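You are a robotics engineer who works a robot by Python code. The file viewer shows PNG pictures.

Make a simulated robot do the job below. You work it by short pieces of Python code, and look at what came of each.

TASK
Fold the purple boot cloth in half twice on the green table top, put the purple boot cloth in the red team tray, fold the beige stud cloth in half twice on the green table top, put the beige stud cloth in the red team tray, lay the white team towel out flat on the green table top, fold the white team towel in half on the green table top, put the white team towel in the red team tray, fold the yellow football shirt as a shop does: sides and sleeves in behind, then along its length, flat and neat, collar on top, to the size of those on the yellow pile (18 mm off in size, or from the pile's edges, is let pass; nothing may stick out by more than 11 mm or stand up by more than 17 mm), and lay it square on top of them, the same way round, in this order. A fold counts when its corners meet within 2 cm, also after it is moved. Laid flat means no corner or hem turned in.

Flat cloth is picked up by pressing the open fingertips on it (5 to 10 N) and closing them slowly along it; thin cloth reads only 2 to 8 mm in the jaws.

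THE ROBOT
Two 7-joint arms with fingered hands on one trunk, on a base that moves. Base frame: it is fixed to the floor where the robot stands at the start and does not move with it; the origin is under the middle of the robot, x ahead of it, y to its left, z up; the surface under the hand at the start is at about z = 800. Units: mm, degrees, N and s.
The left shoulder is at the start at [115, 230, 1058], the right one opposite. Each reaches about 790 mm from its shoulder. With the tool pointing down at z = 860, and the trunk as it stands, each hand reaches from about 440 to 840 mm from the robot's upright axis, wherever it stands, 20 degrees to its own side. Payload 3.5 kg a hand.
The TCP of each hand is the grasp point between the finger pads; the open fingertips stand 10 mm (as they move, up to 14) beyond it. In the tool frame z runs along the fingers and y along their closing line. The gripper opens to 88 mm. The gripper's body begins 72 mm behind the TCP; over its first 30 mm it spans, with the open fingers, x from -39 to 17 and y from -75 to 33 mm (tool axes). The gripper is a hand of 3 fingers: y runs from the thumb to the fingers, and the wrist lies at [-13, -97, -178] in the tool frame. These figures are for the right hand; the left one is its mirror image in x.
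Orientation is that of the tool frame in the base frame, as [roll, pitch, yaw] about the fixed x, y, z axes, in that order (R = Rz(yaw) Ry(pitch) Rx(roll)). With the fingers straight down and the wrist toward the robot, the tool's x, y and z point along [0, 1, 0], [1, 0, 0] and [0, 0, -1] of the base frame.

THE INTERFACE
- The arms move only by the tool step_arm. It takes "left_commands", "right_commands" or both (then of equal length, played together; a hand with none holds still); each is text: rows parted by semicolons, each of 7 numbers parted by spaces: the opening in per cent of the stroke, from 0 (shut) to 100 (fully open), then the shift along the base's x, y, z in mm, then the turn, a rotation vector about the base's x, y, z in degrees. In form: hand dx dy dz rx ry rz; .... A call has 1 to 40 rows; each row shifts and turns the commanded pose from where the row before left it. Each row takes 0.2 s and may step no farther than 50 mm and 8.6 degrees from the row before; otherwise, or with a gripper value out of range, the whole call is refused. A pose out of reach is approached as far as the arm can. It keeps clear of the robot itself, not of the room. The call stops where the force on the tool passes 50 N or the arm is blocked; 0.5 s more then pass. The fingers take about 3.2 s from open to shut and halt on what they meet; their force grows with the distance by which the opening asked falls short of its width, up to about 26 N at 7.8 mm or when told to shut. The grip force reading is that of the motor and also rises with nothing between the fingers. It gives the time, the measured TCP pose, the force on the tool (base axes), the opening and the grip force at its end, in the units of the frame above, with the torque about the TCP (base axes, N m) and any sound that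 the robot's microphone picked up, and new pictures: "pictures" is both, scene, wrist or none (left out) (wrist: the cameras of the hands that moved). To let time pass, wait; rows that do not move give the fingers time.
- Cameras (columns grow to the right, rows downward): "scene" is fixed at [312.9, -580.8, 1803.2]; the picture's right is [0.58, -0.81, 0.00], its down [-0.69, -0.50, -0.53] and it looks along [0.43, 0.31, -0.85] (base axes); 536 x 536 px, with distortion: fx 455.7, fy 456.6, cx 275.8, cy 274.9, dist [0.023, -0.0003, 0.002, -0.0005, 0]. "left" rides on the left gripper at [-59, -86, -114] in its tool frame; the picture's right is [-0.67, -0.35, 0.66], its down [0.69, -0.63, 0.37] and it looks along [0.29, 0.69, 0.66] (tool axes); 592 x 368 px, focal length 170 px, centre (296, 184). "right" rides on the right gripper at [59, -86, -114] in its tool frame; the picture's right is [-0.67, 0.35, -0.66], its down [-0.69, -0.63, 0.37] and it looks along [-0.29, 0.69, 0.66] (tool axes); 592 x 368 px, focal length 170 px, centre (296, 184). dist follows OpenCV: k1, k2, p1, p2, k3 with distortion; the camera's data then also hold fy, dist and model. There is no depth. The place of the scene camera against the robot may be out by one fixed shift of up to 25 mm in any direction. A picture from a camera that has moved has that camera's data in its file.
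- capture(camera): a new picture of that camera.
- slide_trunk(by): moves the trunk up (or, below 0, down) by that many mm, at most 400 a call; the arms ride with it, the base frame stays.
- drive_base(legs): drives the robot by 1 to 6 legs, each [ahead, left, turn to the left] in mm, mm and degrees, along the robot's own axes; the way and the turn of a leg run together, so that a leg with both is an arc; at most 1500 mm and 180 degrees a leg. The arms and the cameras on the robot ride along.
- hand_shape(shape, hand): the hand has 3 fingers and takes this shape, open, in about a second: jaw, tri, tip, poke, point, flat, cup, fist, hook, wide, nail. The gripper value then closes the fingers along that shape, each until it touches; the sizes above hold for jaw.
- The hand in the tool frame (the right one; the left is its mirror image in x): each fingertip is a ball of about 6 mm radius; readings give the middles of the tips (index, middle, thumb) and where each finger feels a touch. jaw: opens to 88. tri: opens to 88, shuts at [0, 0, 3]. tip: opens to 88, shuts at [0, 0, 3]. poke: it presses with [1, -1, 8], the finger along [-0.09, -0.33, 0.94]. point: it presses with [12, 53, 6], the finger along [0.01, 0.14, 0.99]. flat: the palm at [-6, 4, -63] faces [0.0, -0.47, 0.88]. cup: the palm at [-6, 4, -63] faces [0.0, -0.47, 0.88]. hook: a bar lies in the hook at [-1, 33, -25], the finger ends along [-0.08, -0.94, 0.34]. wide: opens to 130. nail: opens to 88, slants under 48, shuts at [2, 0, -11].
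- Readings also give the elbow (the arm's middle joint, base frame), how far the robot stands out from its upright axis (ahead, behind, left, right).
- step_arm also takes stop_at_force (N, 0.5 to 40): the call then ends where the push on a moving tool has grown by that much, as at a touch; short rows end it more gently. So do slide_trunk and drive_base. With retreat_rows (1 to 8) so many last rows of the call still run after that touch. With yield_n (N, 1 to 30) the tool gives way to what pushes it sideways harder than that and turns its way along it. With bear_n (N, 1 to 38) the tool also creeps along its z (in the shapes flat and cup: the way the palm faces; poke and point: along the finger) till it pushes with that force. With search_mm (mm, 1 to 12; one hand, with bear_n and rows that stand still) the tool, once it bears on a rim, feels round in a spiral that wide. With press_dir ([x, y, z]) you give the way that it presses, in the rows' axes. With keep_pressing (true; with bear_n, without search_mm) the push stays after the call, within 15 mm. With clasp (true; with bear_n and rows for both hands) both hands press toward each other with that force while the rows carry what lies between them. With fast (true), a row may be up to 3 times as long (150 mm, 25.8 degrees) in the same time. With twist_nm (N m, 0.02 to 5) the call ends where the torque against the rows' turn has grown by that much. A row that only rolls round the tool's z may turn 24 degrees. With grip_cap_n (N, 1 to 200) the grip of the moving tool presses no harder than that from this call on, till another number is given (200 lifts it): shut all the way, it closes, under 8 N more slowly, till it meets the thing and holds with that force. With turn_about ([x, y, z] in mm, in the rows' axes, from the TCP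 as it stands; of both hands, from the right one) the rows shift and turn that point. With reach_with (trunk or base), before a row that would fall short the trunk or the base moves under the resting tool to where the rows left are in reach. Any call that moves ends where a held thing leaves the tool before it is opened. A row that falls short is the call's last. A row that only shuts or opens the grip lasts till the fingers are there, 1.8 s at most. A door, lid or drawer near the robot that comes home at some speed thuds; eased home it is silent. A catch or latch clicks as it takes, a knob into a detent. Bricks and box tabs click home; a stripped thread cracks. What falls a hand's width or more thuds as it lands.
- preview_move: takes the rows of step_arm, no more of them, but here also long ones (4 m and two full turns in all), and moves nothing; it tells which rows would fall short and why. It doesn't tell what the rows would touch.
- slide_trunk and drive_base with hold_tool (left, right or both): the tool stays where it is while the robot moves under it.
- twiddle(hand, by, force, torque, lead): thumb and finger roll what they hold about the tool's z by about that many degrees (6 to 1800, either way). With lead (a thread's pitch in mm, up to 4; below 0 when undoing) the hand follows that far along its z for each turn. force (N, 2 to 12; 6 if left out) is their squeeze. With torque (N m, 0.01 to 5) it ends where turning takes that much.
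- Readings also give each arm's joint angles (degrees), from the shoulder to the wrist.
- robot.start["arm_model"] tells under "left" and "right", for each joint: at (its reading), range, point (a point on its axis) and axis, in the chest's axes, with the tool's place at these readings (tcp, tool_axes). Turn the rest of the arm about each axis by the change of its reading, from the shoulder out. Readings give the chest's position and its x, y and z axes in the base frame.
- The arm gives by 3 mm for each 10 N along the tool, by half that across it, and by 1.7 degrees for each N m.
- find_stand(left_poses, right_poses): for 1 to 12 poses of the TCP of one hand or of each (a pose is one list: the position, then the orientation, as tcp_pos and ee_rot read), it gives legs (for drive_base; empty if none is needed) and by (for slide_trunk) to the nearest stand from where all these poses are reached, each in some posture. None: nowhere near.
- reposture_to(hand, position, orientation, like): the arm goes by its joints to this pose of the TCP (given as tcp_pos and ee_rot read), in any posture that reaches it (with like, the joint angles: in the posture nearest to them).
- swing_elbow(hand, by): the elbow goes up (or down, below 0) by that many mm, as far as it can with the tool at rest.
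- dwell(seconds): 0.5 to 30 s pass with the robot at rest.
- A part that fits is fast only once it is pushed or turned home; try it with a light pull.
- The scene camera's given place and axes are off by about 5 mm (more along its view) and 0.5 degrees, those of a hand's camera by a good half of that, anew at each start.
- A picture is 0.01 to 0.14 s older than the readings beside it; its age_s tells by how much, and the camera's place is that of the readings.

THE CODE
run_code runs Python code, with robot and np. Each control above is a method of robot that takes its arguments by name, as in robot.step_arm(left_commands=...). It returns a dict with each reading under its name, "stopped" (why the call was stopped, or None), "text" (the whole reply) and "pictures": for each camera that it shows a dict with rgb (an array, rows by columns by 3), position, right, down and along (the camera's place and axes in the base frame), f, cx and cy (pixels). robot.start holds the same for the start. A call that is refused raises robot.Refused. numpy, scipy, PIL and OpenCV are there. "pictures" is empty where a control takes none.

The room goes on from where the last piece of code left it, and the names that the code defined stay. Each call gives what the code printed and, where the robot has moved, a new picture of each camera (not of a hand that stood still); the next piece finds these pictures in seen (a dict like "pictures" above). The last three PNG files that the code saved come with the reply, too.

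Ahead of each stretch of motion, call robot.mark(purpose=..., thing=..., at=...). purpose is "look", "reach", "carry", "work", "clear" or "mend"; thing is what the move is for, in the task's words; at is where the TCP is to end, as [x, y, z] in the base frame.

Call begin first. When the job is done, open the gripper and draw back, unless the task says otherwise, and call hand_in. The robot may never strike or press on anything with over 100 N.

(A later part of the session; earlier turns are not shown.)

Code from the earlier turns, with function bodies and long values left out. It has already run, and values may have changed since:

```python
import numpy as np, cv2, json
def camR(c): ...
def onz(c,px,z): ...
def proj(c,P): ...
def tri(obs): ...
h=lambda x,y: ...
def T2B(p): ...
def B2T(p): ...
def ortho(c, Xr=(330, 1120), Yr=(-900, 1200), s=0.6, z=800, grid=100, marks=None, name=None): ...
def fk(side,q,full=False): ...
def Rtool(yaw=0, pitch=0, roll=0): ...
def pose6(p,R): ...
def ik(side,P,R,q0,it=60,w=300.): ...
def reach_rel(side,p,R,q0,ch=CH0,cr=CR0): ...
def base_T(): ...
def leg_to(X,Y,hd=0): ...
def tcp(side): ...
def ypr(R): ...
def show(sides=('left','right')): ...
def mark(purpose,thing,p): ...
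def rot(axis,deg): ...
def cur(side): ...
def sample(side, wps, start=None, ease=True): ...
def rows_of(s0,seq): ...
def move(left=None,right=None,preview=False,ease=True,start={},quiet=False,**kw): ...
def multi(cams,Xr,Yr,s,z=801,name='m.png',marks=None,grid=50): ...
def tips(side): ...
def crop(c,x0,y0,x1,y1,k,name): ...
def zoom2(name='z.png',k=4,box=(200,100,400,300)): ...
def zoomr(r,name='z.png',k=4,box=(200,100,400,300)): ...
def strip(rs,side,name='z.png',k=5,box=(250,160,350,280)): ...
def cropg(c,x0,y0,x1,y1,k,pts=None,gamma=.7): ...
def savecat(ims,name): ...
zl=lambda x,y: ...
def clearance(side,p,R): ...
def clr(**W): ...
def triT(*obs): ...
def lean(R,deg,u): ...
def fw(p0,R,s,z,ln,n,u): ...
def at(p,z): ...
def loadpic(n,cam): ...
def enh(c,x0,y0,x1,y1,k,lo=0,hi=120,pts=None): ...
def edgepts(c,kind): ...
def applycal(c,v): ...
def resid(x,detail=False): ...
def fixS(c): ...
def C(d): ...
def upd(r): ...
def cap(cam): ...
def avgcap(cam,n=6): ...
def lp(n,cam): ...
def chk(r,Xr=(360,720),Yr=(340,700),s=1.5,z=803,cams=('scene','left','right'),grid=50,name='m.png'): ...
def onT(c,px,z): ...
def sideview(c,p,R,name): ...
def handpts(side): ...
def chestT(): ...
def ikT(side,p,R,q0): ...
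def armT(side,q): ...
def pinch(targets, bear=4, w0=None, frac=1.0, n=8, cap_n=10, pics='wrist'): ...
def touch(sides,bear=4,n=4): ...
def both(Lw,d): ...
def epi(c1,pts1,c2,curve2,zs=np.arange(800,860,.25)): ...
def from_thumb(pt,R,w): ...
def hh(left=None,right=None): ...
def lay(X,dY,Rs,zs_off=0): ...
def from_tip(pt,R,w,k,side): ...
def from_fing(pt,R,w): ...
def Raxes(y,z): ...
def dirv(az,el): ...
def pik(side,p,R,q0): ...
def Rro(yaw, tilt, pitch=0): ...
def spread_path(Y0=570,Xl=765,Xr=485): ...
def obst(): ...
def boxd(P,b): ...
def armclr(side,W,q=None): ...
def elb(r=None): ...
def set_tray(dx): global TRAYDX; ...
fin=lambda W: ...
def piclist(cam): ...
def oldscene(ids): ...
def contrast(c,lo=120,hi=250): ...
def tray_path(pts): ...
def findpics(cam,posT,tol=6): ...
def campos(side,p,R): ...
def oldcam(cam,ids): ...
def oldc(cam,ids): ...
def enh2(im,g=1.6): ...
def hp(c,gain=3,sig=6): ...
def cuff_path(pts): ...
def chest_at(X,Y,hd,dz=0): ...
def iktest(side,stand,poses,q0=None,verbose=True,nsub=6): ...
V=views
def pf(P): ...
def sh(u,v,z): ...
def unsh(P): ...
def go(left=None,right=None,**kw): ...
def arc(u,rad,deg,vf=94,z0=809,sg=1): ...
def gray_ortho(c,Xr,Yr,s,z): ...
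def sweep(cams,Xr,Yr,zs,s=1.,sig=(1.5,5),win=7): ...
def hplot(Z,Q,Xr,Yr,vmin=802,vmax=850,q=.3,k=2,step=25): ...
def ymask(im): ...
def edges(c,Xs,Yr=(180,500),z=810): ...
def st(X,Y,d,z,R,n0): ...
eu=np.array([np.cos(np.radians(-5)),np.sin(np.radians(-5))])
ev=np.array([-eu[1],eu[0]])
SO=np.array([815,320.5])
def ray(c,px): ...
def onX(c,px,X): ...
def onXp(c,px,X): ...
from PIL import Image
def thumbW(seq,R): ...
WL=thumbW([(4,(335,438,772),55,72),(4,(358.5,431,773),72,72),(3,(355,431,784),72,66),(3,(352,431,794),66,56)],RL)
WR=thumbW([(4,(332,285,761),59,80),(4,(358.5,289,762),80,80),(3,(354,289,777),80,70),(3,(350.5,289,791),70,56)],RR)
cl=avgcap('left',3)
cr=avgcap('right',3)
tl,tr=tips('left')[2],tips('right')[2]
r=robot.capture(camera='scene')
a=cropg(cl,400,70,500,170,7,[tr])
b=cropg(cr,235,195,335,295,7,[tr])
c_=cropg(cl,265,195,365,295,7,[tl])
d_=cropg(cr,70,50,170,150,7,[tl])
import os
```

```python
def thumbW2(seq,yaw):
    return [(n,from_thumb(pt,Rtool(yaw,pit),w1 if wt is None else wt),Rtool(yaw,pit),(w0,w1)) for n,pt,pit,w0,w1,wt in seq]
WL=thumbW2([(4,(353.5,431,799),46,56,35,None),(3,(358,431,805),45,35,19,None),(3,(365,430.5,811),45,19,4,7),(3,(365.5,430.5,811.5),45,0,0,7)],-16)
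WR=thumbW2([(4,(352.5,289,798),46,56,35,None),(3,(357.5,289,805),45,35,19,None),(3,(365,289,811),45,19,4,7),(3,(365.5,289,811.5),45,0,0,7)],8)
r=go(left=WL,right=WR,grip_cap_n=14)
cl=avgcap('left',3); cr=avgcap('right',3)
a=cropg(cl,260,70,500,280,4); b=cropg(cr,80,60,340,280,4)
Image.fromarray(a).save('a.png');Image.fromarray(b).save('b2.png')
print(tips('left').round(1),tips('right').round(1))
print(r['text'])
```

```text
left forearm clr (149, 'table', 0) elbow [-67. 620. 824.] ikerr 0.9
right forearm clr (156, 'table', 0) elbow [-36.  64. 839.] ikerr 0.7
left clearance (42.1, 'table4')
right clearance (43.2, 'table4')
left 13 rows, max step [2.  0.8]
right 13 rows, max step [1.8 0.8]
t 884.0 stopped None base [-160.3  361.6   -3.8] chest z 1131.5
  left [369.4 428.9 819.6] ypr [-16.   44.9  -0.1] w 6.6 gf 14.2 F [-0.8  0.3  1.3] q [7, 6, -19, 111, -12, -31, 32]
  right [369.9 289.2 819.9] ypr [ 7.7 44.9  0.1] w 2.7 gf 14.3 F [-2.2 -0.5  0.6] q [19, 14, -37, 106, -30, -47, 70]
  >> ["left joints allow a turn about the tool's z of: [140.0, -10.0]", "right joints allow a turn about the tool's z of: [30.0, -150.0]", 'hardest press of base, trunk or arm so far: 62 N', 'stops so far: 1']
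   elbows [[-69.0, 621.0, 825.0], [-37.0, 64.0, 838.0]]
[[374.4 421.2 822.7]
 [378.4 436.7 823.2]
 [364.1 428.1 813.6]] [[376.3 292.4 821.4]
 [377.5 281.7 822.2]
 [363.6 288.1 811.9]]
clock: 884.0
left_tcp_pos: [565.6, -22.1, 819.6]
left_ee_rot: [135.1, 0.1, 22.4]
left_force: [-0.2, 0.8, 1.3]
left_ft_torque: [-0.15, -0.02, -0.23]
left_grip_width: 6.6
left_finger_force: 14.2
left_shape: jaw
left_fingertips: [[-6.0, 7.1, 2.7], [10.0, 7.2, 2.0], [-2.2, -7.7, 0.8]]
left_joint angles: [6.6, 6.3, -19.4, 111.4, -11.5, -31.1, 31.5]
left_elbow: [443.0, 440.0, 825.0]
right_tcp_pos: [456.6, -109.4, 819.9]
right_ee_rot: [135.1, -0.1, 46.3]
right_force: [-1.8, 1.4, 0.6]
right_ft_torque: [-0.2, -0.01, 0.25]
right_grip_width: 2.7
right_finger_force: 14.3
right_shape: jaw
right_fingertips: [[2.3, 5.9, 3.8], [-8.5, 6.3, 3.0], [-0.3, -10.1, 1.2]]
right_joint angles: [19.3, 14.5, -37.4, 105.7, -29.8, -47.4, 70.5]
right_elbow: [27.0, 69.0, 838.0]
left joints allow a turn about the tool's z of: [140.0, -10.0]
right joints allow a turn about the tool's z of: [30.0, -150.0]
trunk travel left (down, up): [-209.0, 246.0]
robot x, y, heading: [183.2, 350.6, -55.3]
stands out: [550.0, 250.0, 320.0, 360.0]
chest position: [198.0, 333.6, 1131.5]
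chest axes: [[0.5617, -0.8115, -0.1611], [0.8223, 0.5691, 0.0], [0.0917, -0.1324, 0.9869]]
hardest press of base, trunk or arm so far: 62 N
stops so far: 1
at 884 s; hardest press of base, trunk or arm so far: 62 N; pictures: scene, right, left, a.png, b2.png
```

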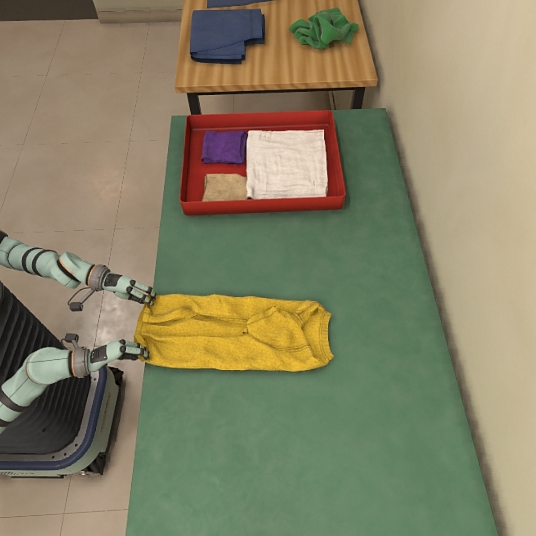

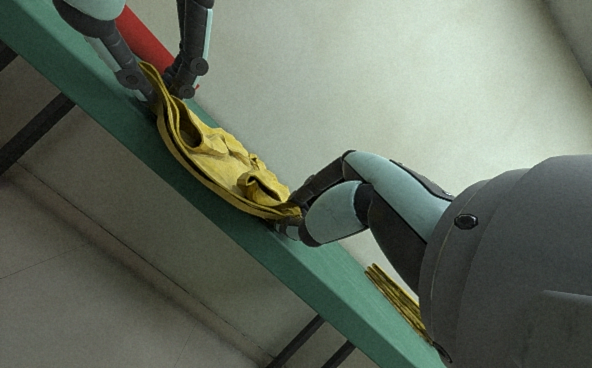

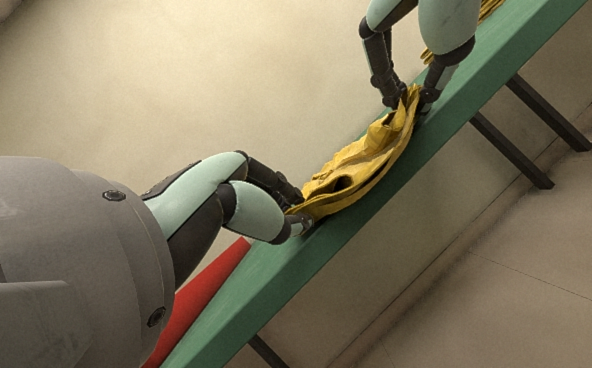

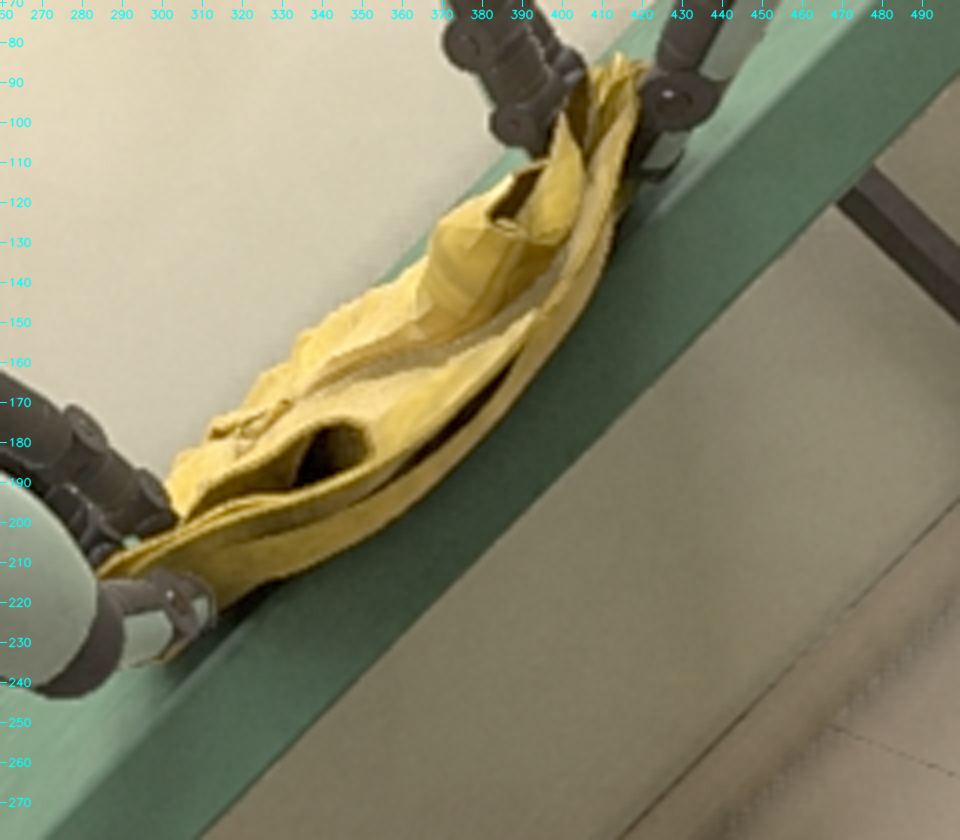

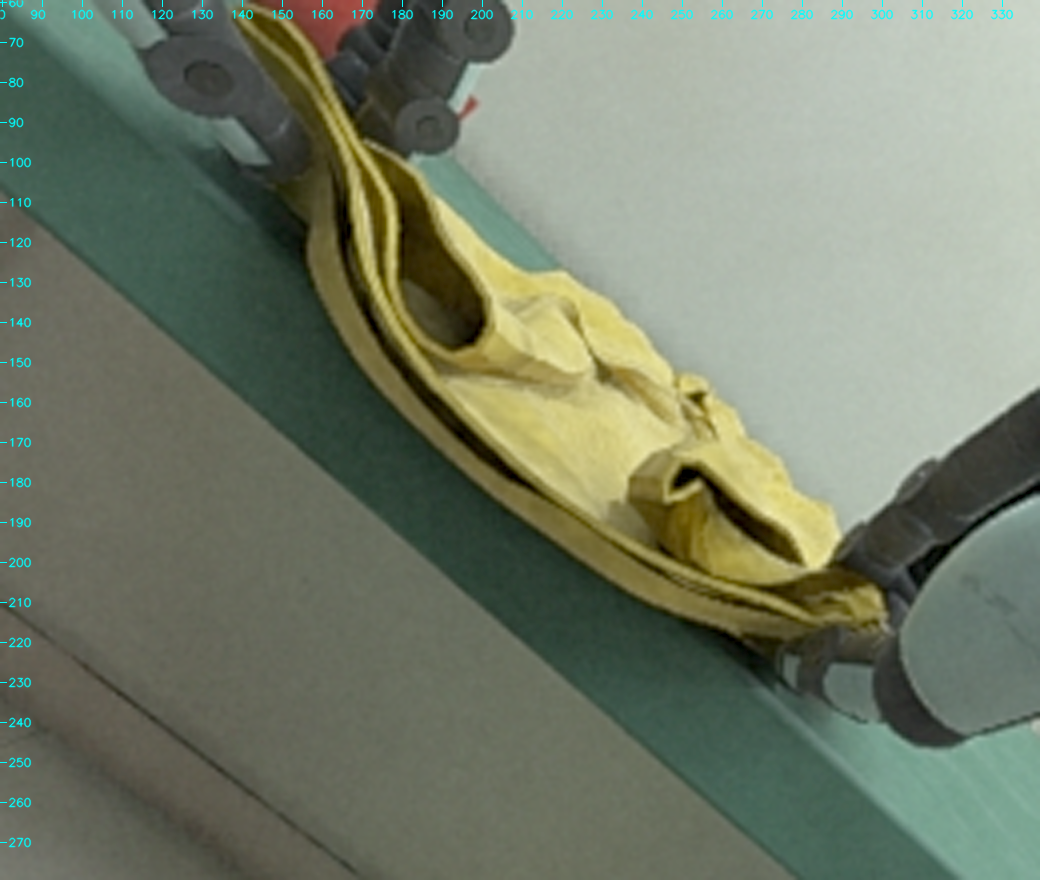

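```python
def toolpts(side,pts):
    p,R=tcp(side); return [p+R@np.array(q,float) for q in pts]
gL=toolpts('left',[(x,-1,z) for x in (-15,0,15) for z in (2,-8,-18,-28)])
gR=toolpts('right',[(x,-2,z) for x in (-15,0,15) for z in (2,-8,-18,-28)])
a=cropg(cl,360,55,460,155,7,gR); b=cropg(cr,235,165,335,265,7,gR)
c_=cropg(cl,260,160,360,260,7,gL); d_=cropg(cr,110,40,210,140,7,gL)
Image.fromarray(np.concatenate([np.concatenate([a,b],1),np.concatenate([c_,d_],1)],0)).save('c2.png')
print(unsh(tcp('left')[0]),unsh(tcp('right')[0]))
for s,v,yw in (('left',69,-18),('right',-70,8)):
    print(s,'stand now'); o=iktest(s,(-160.3,361.6,-3.8),[(sh(-390,v,930),Rtool(yw,35)),(sh(-320,v,1000),Rtool(yw,25)),(sh(-245,v,1022),Rtool(yw,15))])
    print(s,'stand fwd'); o=iktest(s,(90,360,-5),[(sh(-245,v,1022),Rtool(yw,15)),(sh(-150,v,1000),Rtool(yw,5)),(sh(-70,v,920),Rtool(yw,0)),(sh(-48,v,825),Rtool(yw,0)),(sh(-27,v,815),Rtool(yw,-8))],q0=o[-1][1])
```

```text
(-453.4, 69.1) (-440.7, -69.9)
left stand now
  left [432. 423. 930.] [-18.  35.   0.] err 0.0 q [31, 9, -13, 113, 20, -70, 33] elb [ 62. 616. 858.] wr [ 264.  491. 1020.] (189, 'table')
  left [ 502.  417. 1000.] [-18.  25.   0.] err 0.0 q [54, 9, -5, 96, 35, -89, 36] elb [159. 582. 933.] wr [ 351.  479. 1120.] (194, 'table')
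  left [ 577.  411. 1022.] [-18.  15.   0.] err 0.1 q [74, 11, -2, 63, 39, -86, 31] elb [ 216.  561. 1029.] wr [ 448.  466. 1169.] (227, 'table')
left stand fwd
  left [ 577.  411. 1022.] [-18.  15.   0.] err 0.0 q [46, -13, -2, 131, 48, -148, 56] elb [347. 482. 900.] wr [ 448.  466. 1169.] (54, 'table')
  left [ 672.  402. 1000.] [-18.   5.   0.] err 0.0 q [57, -3, 3, 103, 49, -135, 53] elb [407. 513. 940.] wr [ 569.  449. 1169.] (91, 'table')
  left [751. 395. 920.] [-18.  -0.   0.] err 0.0 q [62, 6, -4, 75, 42, -105, 41] elb [435. 548. 963.] wr [ 663.  437. 1098.] (114, 'table')
  left [773. 393. 825.] [-18.  -0.   0.] err 0.9 q [59, 7, -10, 60, 36, -82, 33] elb [429. 557. 953.] wr [ 684.  436. 1003.] (104, 'table')
  left [794. 392. 815.] [-18.  -8.   0.] err 0.3 q [74, 7, -9, 32, 38, -75, 26] elb [ 462.  528. 1020.] wr [ 730.  426. 1005.] (155, 'table')
right stand now
  right [420. 285. 930.] [ 8. 35.  0.] err 0.0 q [38, 13, -27, 110, 11, -75, 56] elb [ 59.  77. 878.] wr [ 243.  247. 1020.] (203, 'table')
  right [ 490.  279. 1000.] [ 8. 25.  0.] err 0.0 q [58, 11, -17, 93, 31, -89, 51] elb [142. 106. 952.] wr [ 331.  243. 1120.] (216, 'table')
  right [ 565.  272. 1022.] [ 8. 15.  0.] err 0.1 q [78, 11, -14, 60, 39, -84, 42] elb [ 192.  132. 1046.] wr [ 428.  240. 1169.] (251, 'table')
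right stand fwd
  right [ 565.  272. 1022.] [ 8. 15.  0.] err 0.1 q [48, -7, -12, 127, 51, -148, 69] elb [335. 178. 904.] wr [ 428.  240. 1169.] (60, 'table')
  right [ 659.  264. 1000.] [ 8.  5. -0.] err 0.0 q [59, 2, -7, 100, 53, -132, 63] elb [387. 144. 951.] wr [ 550.  236. 1169.] (101, 'table')
  right [739. 257. 920.] [ 8. -0.  0.] err 0.0 q [65, 8, -13, 71, 46, -102, 48] elb [407. 121. 980.] wr [ 645.  231. 1098.] (130, 'table')
  right [761. 255. 825.] [ 8. -0.  0.] err 0.9 q [63, 8, -19, 56, 38, -78, 40] elb [401. 122. 970.] wr [ 666.  229. 1003.] (121, 'table')
  right [782. 253. 815.] [ 8. -8. -0.] err 0.8 q [81, 4, -18, 19, 43, -66, 27] elb [ 436.  167. 1053.] wr [ 712.  231. 1005.] (155, 'table')
at 884 s; hardest press of base, trunk or arm so far: 62 N; pictures: c2.png
```

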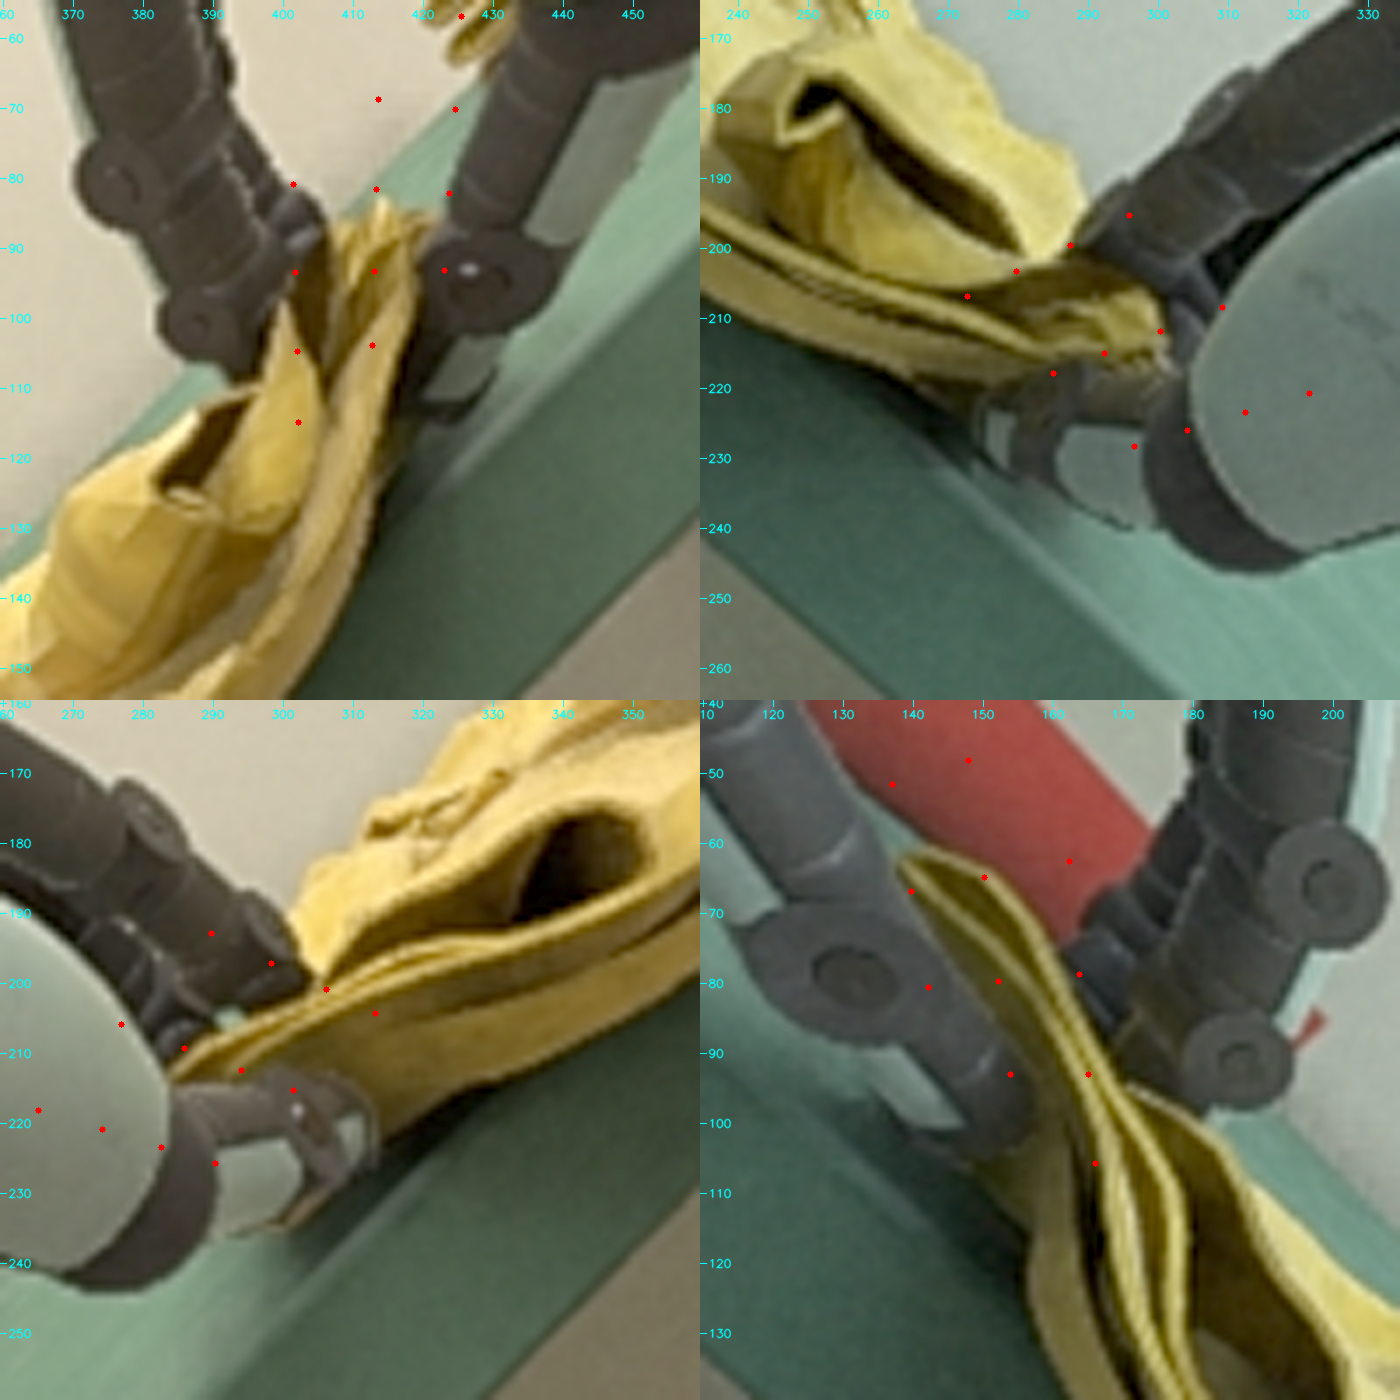

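```python
WL=[(4,sh(-430,69.5,870),Rtool(-17,40),0),(4,sh(-372,70,934),Rtool(-17,33),0),(4,sh(-302,71,993),Rtool(-18,26),0),(5,sh(-231,72,1019),Rtool(-18,20),0)]
WR=[(4,sh(-421,-70,867),Rtool(8,40),0),(4,sh(-368,-70,930),Rtool(8,33),0),(4,sh(-301,-69.5,988),Rtool(8,26),0),(5,sh(-232,-69,1014),Rtool(8,20),0)]
hh(WL,WR)
mark('work','yellow football shirt',WL[-1][1])
r=go(left=WL,right=WR)
cl=avgcap('left',3); cr=avgcap('right',3); cs=avgcap('scene',3)
Image.fromarray(cl['rgb']).resize((1184,736),Image.LANCZOS).save('a.png')
Image.fromarray(cr['rgb']).resize((1184,736),Image.LANCZOS).save('b2.png')
Image.fromarray(cropg(cs,130,250,370,410,4)).save('c2.png')
```

```text
hand-hand (32.1, 16)
left forearm clr (151, 'table', 0) elbow [ 213.  567. 1022.] ikerr 0.5
right forearm clr (158, 'table', 0) elbow [ 189.  123. 1038.] ikerr 0.5
left clearance (45.0, 'table4')
right clearance (46.1, 'table4')
left 17 rows, max step [24.8  1.8]
right 17 rows, max step [24.   1.8]
t 888.0 stopped None base [-160.3  361.6   -3.8] chest z 1131.3
  left [ 591.9  412.  1019.4] ypr [-18.1  20.3  -0.2] w 6.2 gf 14.0 F [ 0.6  1.1 -0.3] q [72, 14, -6, 66, 39, -78, 30]
  right [ 578.4  272.4 1014.3] ypr [ 8.2 20.2 -0. ] w 2.7 gf 14.4 F [ 0.  -0.6  1.1] q [75, 13, -17, 62, 36, -76, 43]
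  >> ["left joints allow a turn about the tool's z of: [50.0, -80.0]", "right joints allow a turn about the tool's z of: [60.0, -50.0]", 'hardest press of base, trunk or arm so far: 62 N', 'stops so far: 1']
   elbows [[215.0, 578.0, 1021.0], [189.0, 120.0, 1035.0]]
at 888 s; hardest press of base, trunk or arm so far: 62 N; pictures: scene, right, left, a.png, b2.png, c2.png
```

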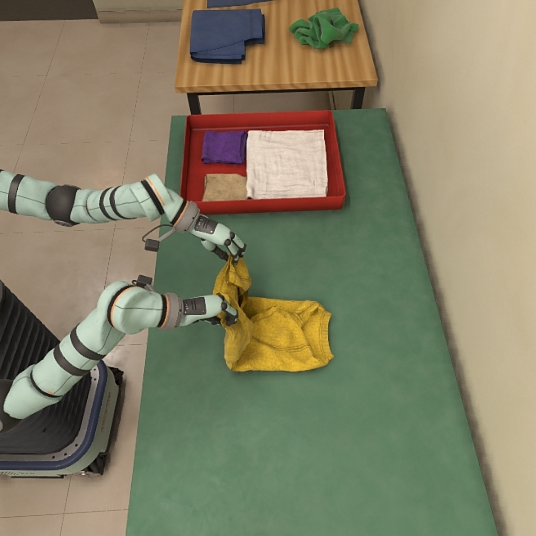

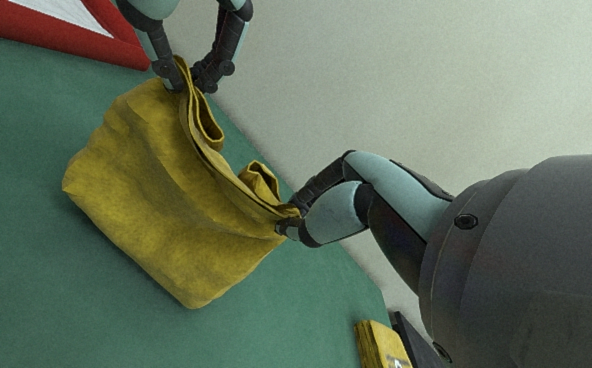

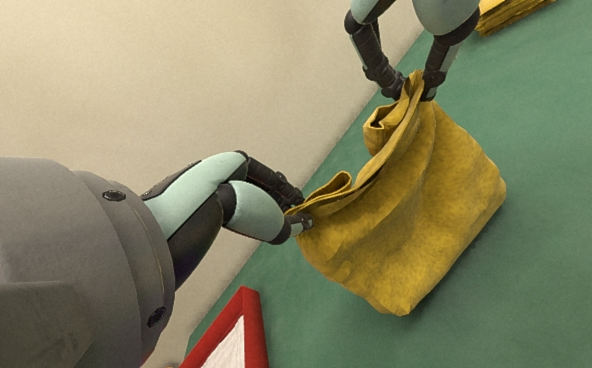

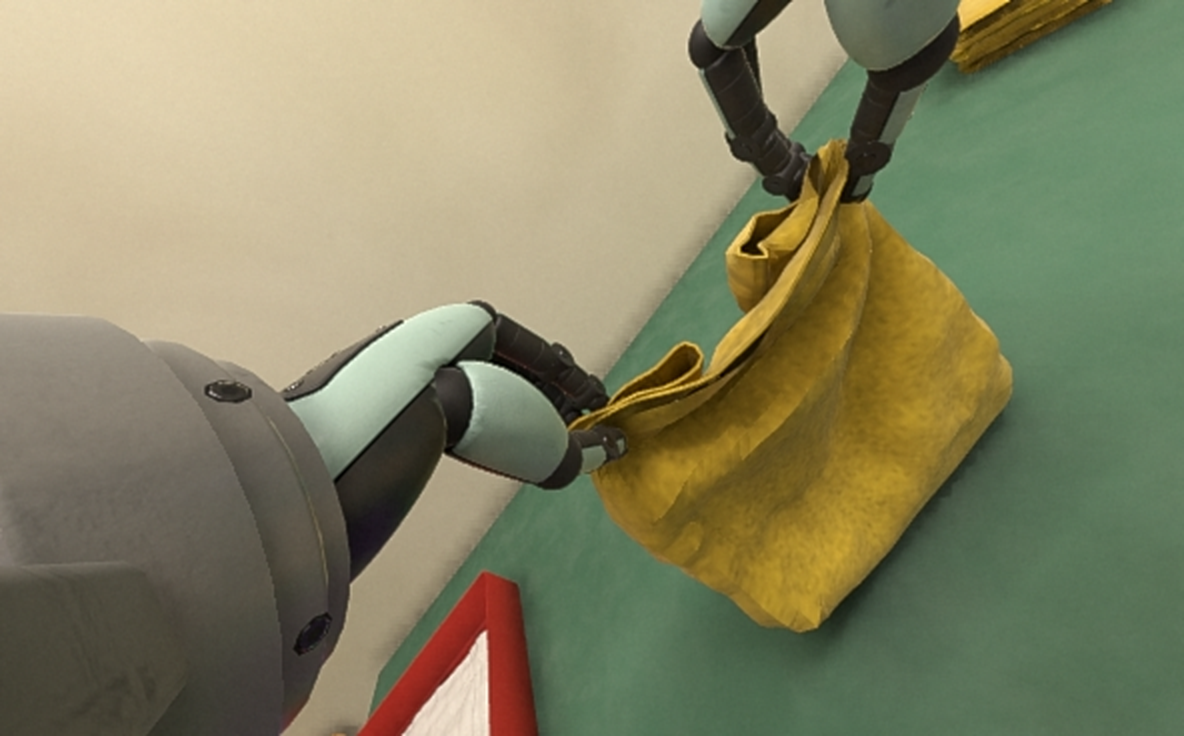

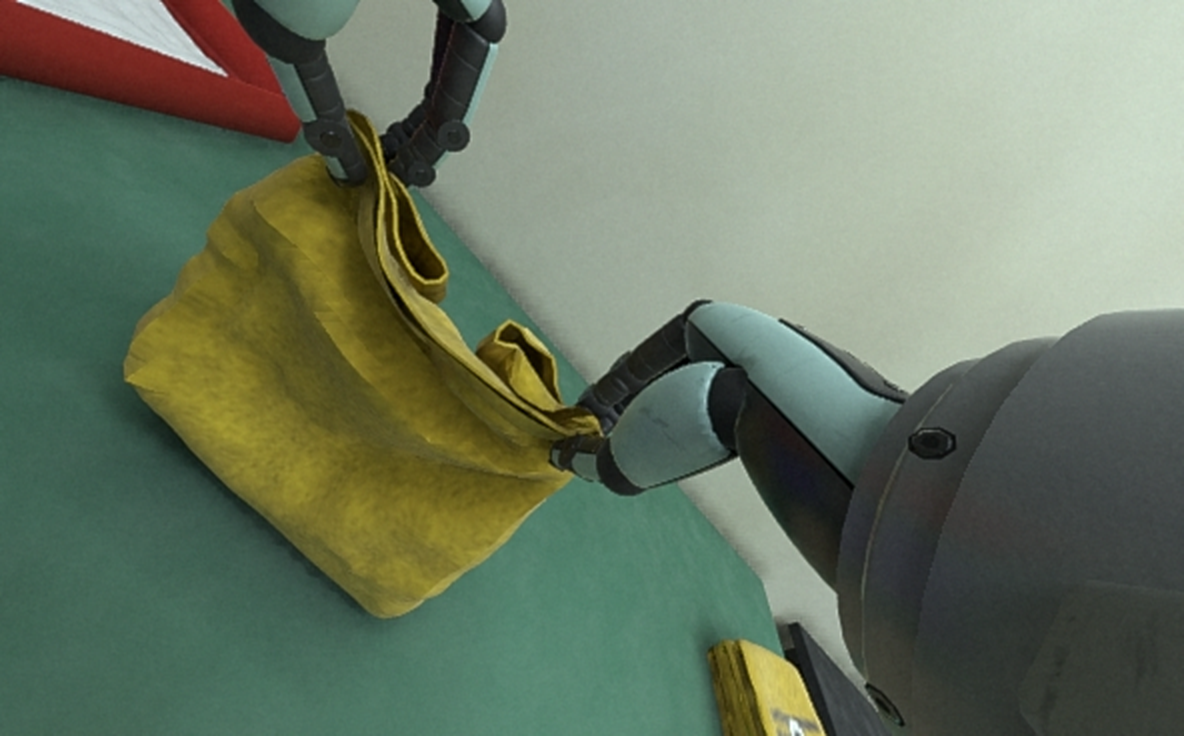

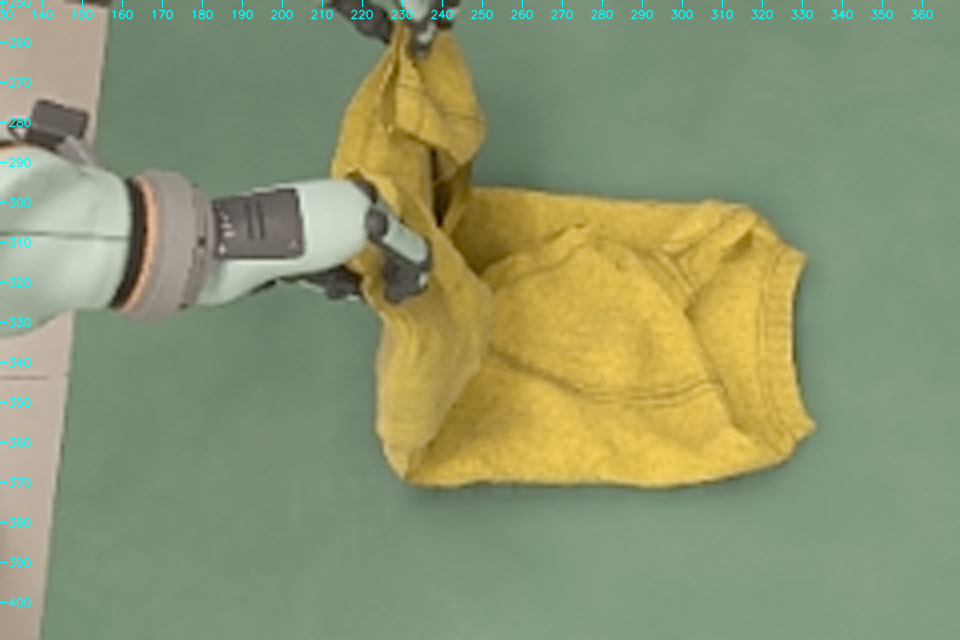

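```python
for nm,a,b in (('L corner',(402,315),(62,187)),('R corner',(506,190),(193,308))):
    P,res=triT((cl,a),(cr,b)); print(nm,P,unsh(P),res)
for z in (806,815):
    print(z,[unsh(onT(cl,p,z)) for p in ((412,313),(440,274),(470,240),(500,206))],[unsh(onT(cr,p,z)) for p in ((66,194),(100,228),(140,266),(180,304))])
def orthoU(c,Ur,Vr,s,z,grid=25,marks=None,fr=None):
    c=fixS(c); o,e1,e2=fr if fr is not None else (SO,eu,ev)
    H=int((Ur[1]-Ur[0])*s);W=int((Vr[1]-Vr[0])*s)
    U=Ur[1]-(np.arange(H)+.5)/s;Vv=Vr[1]-(np.arange(W)+.5)/s
    UU,VV=np.meshgrid(U,Vv,indexing='ij')
    P=o+UU.ravel()[:,None]*e1+VV.ravel()[:,None]*e2
    uv=proj(c,T2B(np.c_[P,np.full(len(P),z)])).astype(np.float32).reshape(H,W,2)
    im=cv2.remap(np.ascontiguousarray(c['rgb']),uv[...,0],uv[...,1],cv2.INTER_CUBIC)
    if grid:
        ov=im.copy()
        us=range(int(np.ceil(Ur[0]/grid))*grid,Ur[1],grid); vs=range(int(np.ceil(Vr[0]/grid))*grid,Vr[1],grid)
        for x in us: r_=int((Ur[1]-x)*s);cv2.line(ov,(0,r_),(W,r_),(255,255,255),1)
        for y in vs: q=int((Vr[1]-y)*s);cv2.line(ov,(q,0),(q,H),(255,255,255),1)
        im=cv2.addWeighted(im,.75,ov,.25,0)
        for x in us: cv2.putText(im,str(x),(2,int((Ur[1]-x)*s)-2),0,.4,(0,255,255),1,cv2.LINE_AA)
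        for y in vs: cv2.putText(im,str(y),(int((Vr[1]-y)*s)+2,12),0,.4,(0,255,255),1,cv2.LINE_AA)
    for m in (marks if marks is not None else []): cv2.circle(im,(int((Vr[1]-m[1])*s),int((Ur[1]-m[0])*s)),3,(255,0,0),-1)
    return im
cs=avgcap('scene',8)
Image.fromarray(orthoU(cs,(-280,40),(-140,140),3,807)).save('a.png')
V['apex']=(cl,cr,cs)
```

```text
L corner [567.1, 437.8, 847.6] (-257.2, 95.2) [[0.5, 0.6], [0.9, -0.3]]
R corner [567.9, 246.3, 829.5] (-239.7, -95.5) [[0.6, 0.2], [0.4, -0.4]]
Traceback (most recent call last):
  File "code355", line 4, in <module>
    print(z,[unsh(onT(cl,p,z)) for p in ((412,313),(440,274),(470,240),(500,206))],[unsh(onT(cr,p,z)) for p in ((66,194),(100,228),(140,266),(180,304))])
             ~~~~^^^^^^^^^^^^^
  File "code312", line 4, in unsh
    def unsh(P): d=np.array(P[:2])-SO; return round(float(d@eu),1),round(float(d@ev),1)
                   ~~~~~~~~~~~~~~~^~~
ValueError: operands could not be broadcast together with shapes (1,3) (2,)
at 888 s; hardest press of base, trunk or arm so far: 62 N; pictures: none, as the robot has not moved
```

```python
def unsh(P): d=np.ravel(P)[:2]-SO; return round(float(d@eu),1),round(float(d@ev),1)
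for z in (810,820):
    print(z,[unsh(onT(cl,p,z)) for p in ((412,313),(440,274),(470,240),(500,206))],[unsh(onT(cr,p,z)) for p in ((66,194),(100,228),(140,266),(180,304))])
def orthoU(c,Ur,Vr,s,z,grid=25,marks=None,fr=None):
    c=fixS(c); o,e1,e2=fr if fr is not None else (SO,eu,ev)
    H=int((Ur[1]-Ur[0])*s);W=int((Vr[1]-Vr[0])*s)
    U=Ur[1]-(np.arange(H)+.5)/s;Vv=Vr[1]-(np.arange(W)+.5)/s
    UU,VV=np.meshgrid(U,Vv,indexing='ij')
    P=o+UU.ravel()[:,None]*e1+VV.ravel()[:,None]*e2
    uv=proj(c,T2B(np.c_[P,np.full(len(P),z)])).astype(np.float32).reshape(H,W,2)
    im=cv2.remap(np.ascontiguousarray(c['rgb']),uv[...,0],uv[...,1],cv2.INTER_CUBIC)
    if grid:
        ov=im.copy()
        us=range(int(np.ceil(Ur[0]/grid))*grid,Ur[1],grid); vs=range(int(np.ceil(Vr[0]/grid))*grid,Vr[1],grid)
        for x in us: r_=int((Ur[1]-x)*s);cv2.line(ov,(0,r_),(W,r_),(255,255,255),1)
        for y in vs: q=int((Vr[1]-y)*s);cv2.line(ov,(q,0),(q,H),(255,255,255),1)
        im=cv2.addWeighted(im,.75,ov,.25,0)
        for x in us: cv2.putText(im,str(x),(2,int((Ur[1]-x)*s)-2),0,.4,(0,255,255),1,cv2.LINE_AA)
        for y in vs: cv2.putText(im,str(y),(int((Vr[1]-y)*s)+2,12),0,.4,(0,255,255),1,cv2.LINE_AA)
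    for m in (marks if marks is not None else []): cv2.circle(im,(int((Vr[1]-m[1])*s),int((Ur[1]-m[0])*s)),3,(255,0,0),-1)
    return im
cs=avgcap('scene',8)
Image.fromarray(orthoU(cs,(-280,40),(-140,140),3,807)).save('a.png')
V['apex']=(cl,cr,cs)
print(leg_to(90,352,-5))
for s in ('left','right'):
    q=None
    for X in (-100,-40,20,60,90):
        o=iktest(s,(X,361.6-(X+160)*.04,-4.5),[tcp(s)],q0=q); q=o[-1][1]
```

```text
810 [(-246.5, 91.7), (-240.1, 30.6), (-238.5, -26.7), (-236.9, -82.5)] [(-244.2, 105.9), (-243.3, 51.9), (-240.9, -13.0), (-238.4, -82.9)]
820 [(-250.5, 89.9), (-244.2, 30.9), (-242.7, -24.2), (-241.2, -78.0)] [(-248.2, 100.7), (-247.4, 48.6), (-245.1, -14.0), (-242.6, -81.4)]
[250.3, 9.6, -1.2]
  left [ 592.  412. 1019.] [-18.1  20.3  -0.2] err 0.3 q [62, 13, -5, 86, 41, -93, 38] elb [256. 582. 973.] wr [ 451.  472. 1153.] (158, 'table')
  left [ 592.  412. 1019.] [-18.1  20.3  -0.2] err 0.3 q [55, 10, -5, 103, 43, -106, 45] elb [291. 578. 939.] wr [ 451.  472. 1152.] (110, 'table')
  left [ 592.  412. 1019.] [-18.1  20.3  -0.2] err 0.3 q [49, 6, -5, 117, 46, -119, 51] elb [324. 564. 912.] wr [ 451.  472. 1152.] (71, 'table')
  left [ 592.  412. 1019.] [-18.1  20.3  -0.2] err 0.2 q [46, 2, -6, 126, 48, -128, 54] elb [345. 549. 897.] wr [ 451.  472. 1152.] (50, 'table')
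  left [ 592.  412. 1019.] [-18.1  20.3  -0.2] err 0.1 q [43, -2, -7, 132, 49, -135, 57] elb [359. 534. 887.] wr [ 451.  472. 1152.] (39, 'table')
  right [ 578.  272. 1014.] [ 8.2 20.2 -0. ] err 0.3 q [67, 12, -16, 82, 37, -90, 50] elb [228. 107. 990.] wr [ 430.  238. 1148.] (188, 'table')
  right [ 578.  272. 1014.] [ 8.2 20.2 -0. ] err 0.3 q [59, 10, -16, 99, 39, -104, 56] elb [264. 105. 954.] wr [ 430.  238. 1148.] (137, 'table')
  right [ 578.  272. 1014.] [ 8.2 20.2 -0. ] err 0.3 q [52, 6, -16, 113, 41, -117, 61] elb [299. 114. 924.] wr [ 430.  238. 1148.] (93, 'table')
  right [ 578.  272. 1014.] [ 8.2 20.2 -0. ] err 0.2 q [48, 3, -16, 122, 42, -126, 64] elb [321. 126. 906.] wr [ 430.  238. 1148.] (68, 'table')
  right [ 578.  272. 1014.] [ 8.2 20.2 -0. ] err 0.1 q [45, -1, -17, 128, 43, -133, 66] elb [336. 139. 895.] wr [ 430.  238. 1148.] (51, 'table')
at 888 s; hardest press of base, trunk or arm so far: 62 N; pictures: a.png
```

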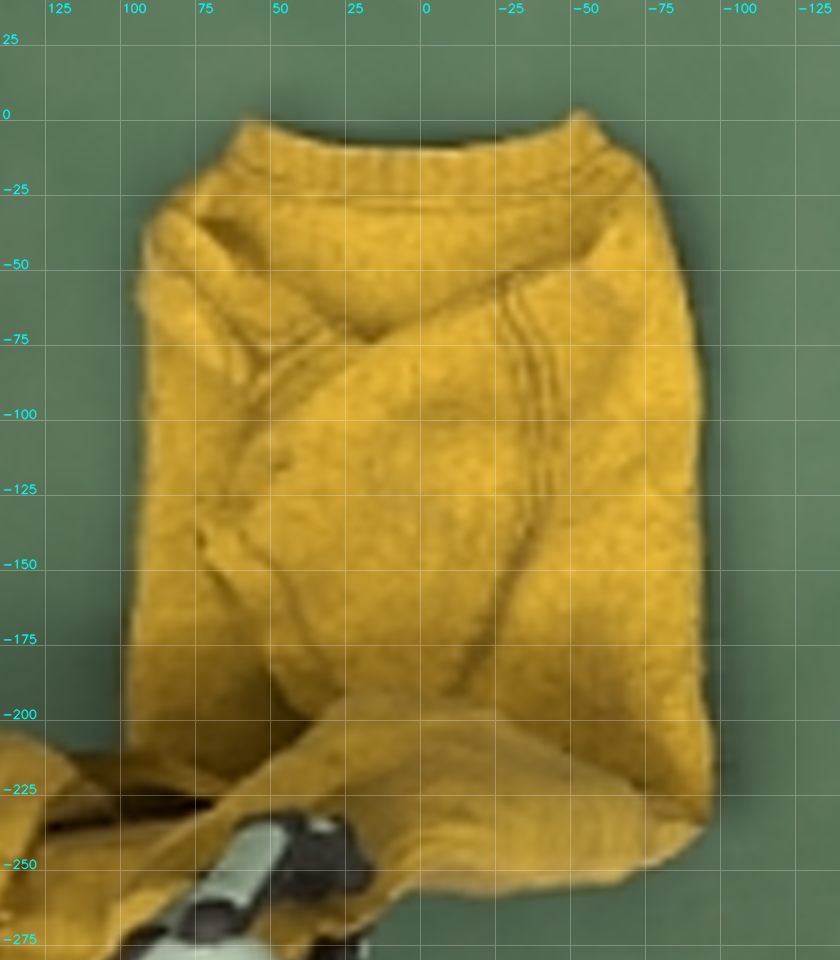

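```python
r=robot.drive_base(legs=[leg_to(92,356,-5)],hold_tool='both'); upd(r); show(); elb(r)
print([l for l in r['text'].split('\n') if not l.startswith(('left_','right_'))])
cl=avgcap('left',3); cr=avgcap('right',3); cs=avgcap('scene',3)
Image.fromarray(cl['rgb']).resize((1184,736),Image.LANCZOS).save('a.png')
Image.fromarray(cropg(cs,130,250,370,410,4)).save('c2.png')
print(unsh(tcp('left')[0]),unsh(tcp('right')[0]))
```

```text
t 894.1 stopped None base [ 97.9 358.4  -5.1] chest z 1131.3
  left [ 596.7  410.2 1019.1] ypr [-18.5  20.1   0.1] w 6.2 gf 13.8 F [-0.5 -0.8  1.2] q [43, -1, -7, 133, 50, -137, 58]
  right [ 582.9  270.  1013.8] ypr [ 7.8 20.   0.2] w 2.7 gf 14.1 F [0.2 0.3 1.9] q [45, -1, -18, 128, 44, -134, 66]
   elbows [[367.0, 534.0, 888.0], [339.0, 139.0, 895.0]]
['clock: 894.1', 'trunk travel left (down, up): [-209.0, 245.0]', 'robot x, y, heading: [341.4, 146.5, -56.6]', 'stands out: [530.0, 250.0, 310.0, 310.0]', 'chest position: [353.2, 127.2, 1131.3]', 'chest axes: [[0.5426, -0.8242, -0.1623], [0.8352, 0.5499, -0.0001], [0.0894, -0.1354, 0.9867]]', 'hardest press of base, trunk or arm so far: 62 N', 'stops so far: 1']
(-225.3, 70.4) (-226.8, -70.5)
at 894 s; hardest press of base, trunk or arm so far: 62 N; pictures: scene, right, left, a.png, c2.png
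```

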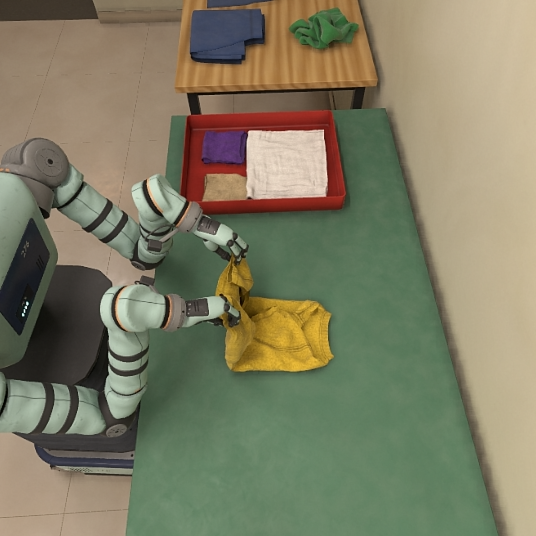

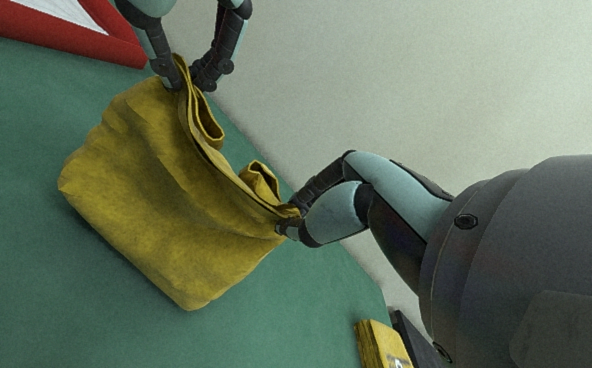

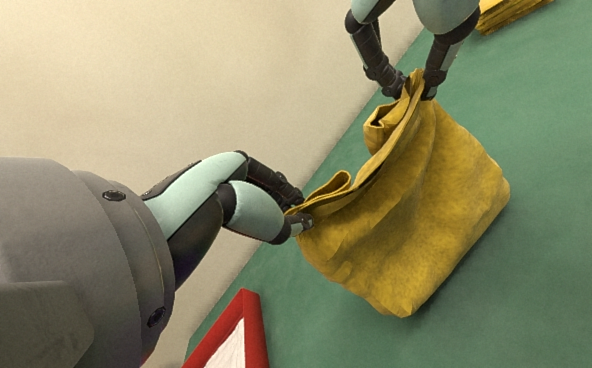

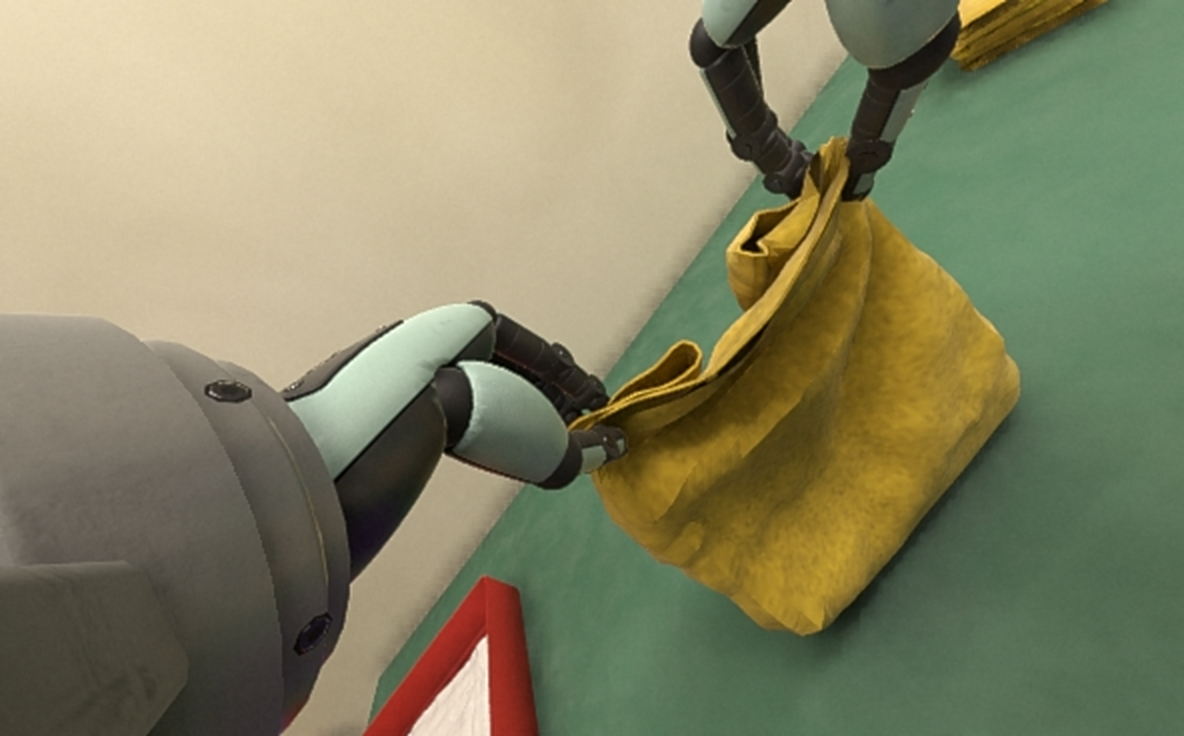

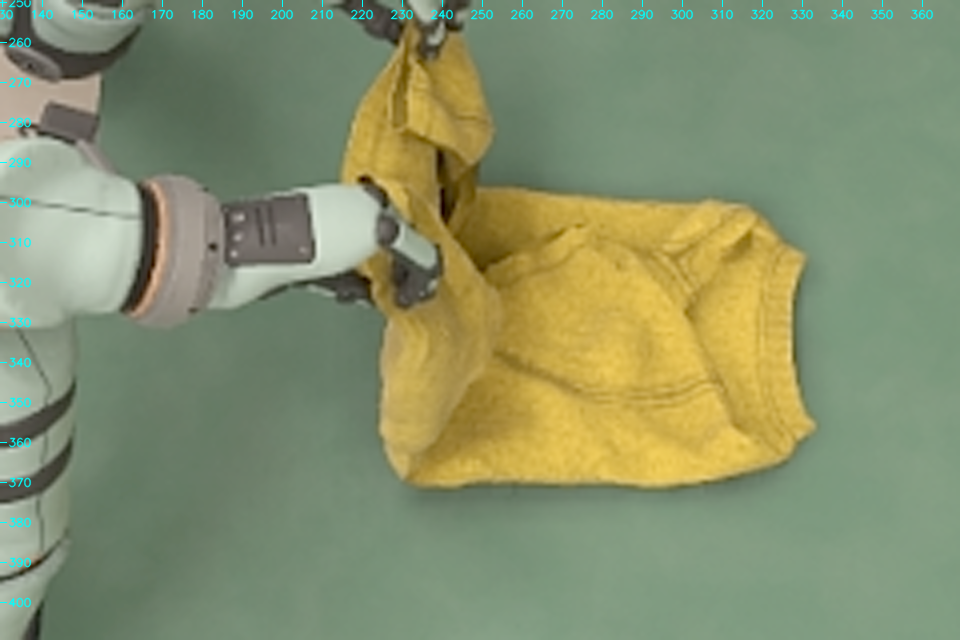

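```python
WL=[(4,sh(-160,73,995),Rtool(-18,13),0),(5,sh(-88,73.5,930),Rtool(-19,5),0),(5,sh(-53,73.5,866),Rtool(-19,0),0)]
WR=[(4,sh(-162,-69.5,990),Rtool(8,13),0),(5,sh(-91,-69,927),Rtool(9,5),0),(5,sh(-56,-69,865),Rtool(9,0),0)]
hh(WL,WR)
mark('work','yellow football shirt',WL[-1][1])
r=go(left=WL,right=WR)
cl=avgcap('left',4); cr=avgcap('right',4); cs=avgcap('scene',4)
Image.fromarray(cl['rgb']).resize((1184,736),Image.LANCZOS).save('a.png')
Image.fromarray(cr['rgb']).resize((1184,736),Image.LANCZOS).save('b2.png')
Image.fromarray(cropg(cs,170,250,370,410,5)).save('c2.png')
```

```text
hand-hand (21.7, 13)
left forearm clr (42, 'table', 0) elbow [438. 566. 952.] ikerr 1.0
right forearm clr (53, 'table', 0) elbow [407. 112. 968.] ikerr 0.9
left clearance (80.0, 'table5')
right clearance (79.0, 'table5')
left 14 rows, max step [22.9  1.8]
right 14 rows, max step [22.7  1.8]
t 897.4 stopped None base [ 97.7 358.4  -5.1] chest z 1131.2
  left [768.8 398.4 865.8] ypr [-19.   -0.   -0.1] w 6.2 gf 14.3 F [0.6 0.1 0.5] q [59, 15, -16, 72, 47, -92, 42]
  right [753.  256.7 864.1] ypr [ 9.1 -0.   0.1] w 2.7 gf 13.9 F [-1.4 -0.3  1.6] q [64, 12, -25, 67, 47, -89, 49]
  >> ["left joints allow a turn about the tool's z of: [60.0, -80.0]", "right joints allow a turn about the tool's z of: [70.0, -60.0]", 'hardest press of base, trunk or arm so far: 62 N', 'stops so far: 1']
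   elbows [[442.0, 583.0, 958.0], [411.0, 95.0, 975.0]]
at 901 s; hardest press of base, trunk or arm so far: 62 N; pictures: scene, right, left, a.png, b2.png, c2.png
```

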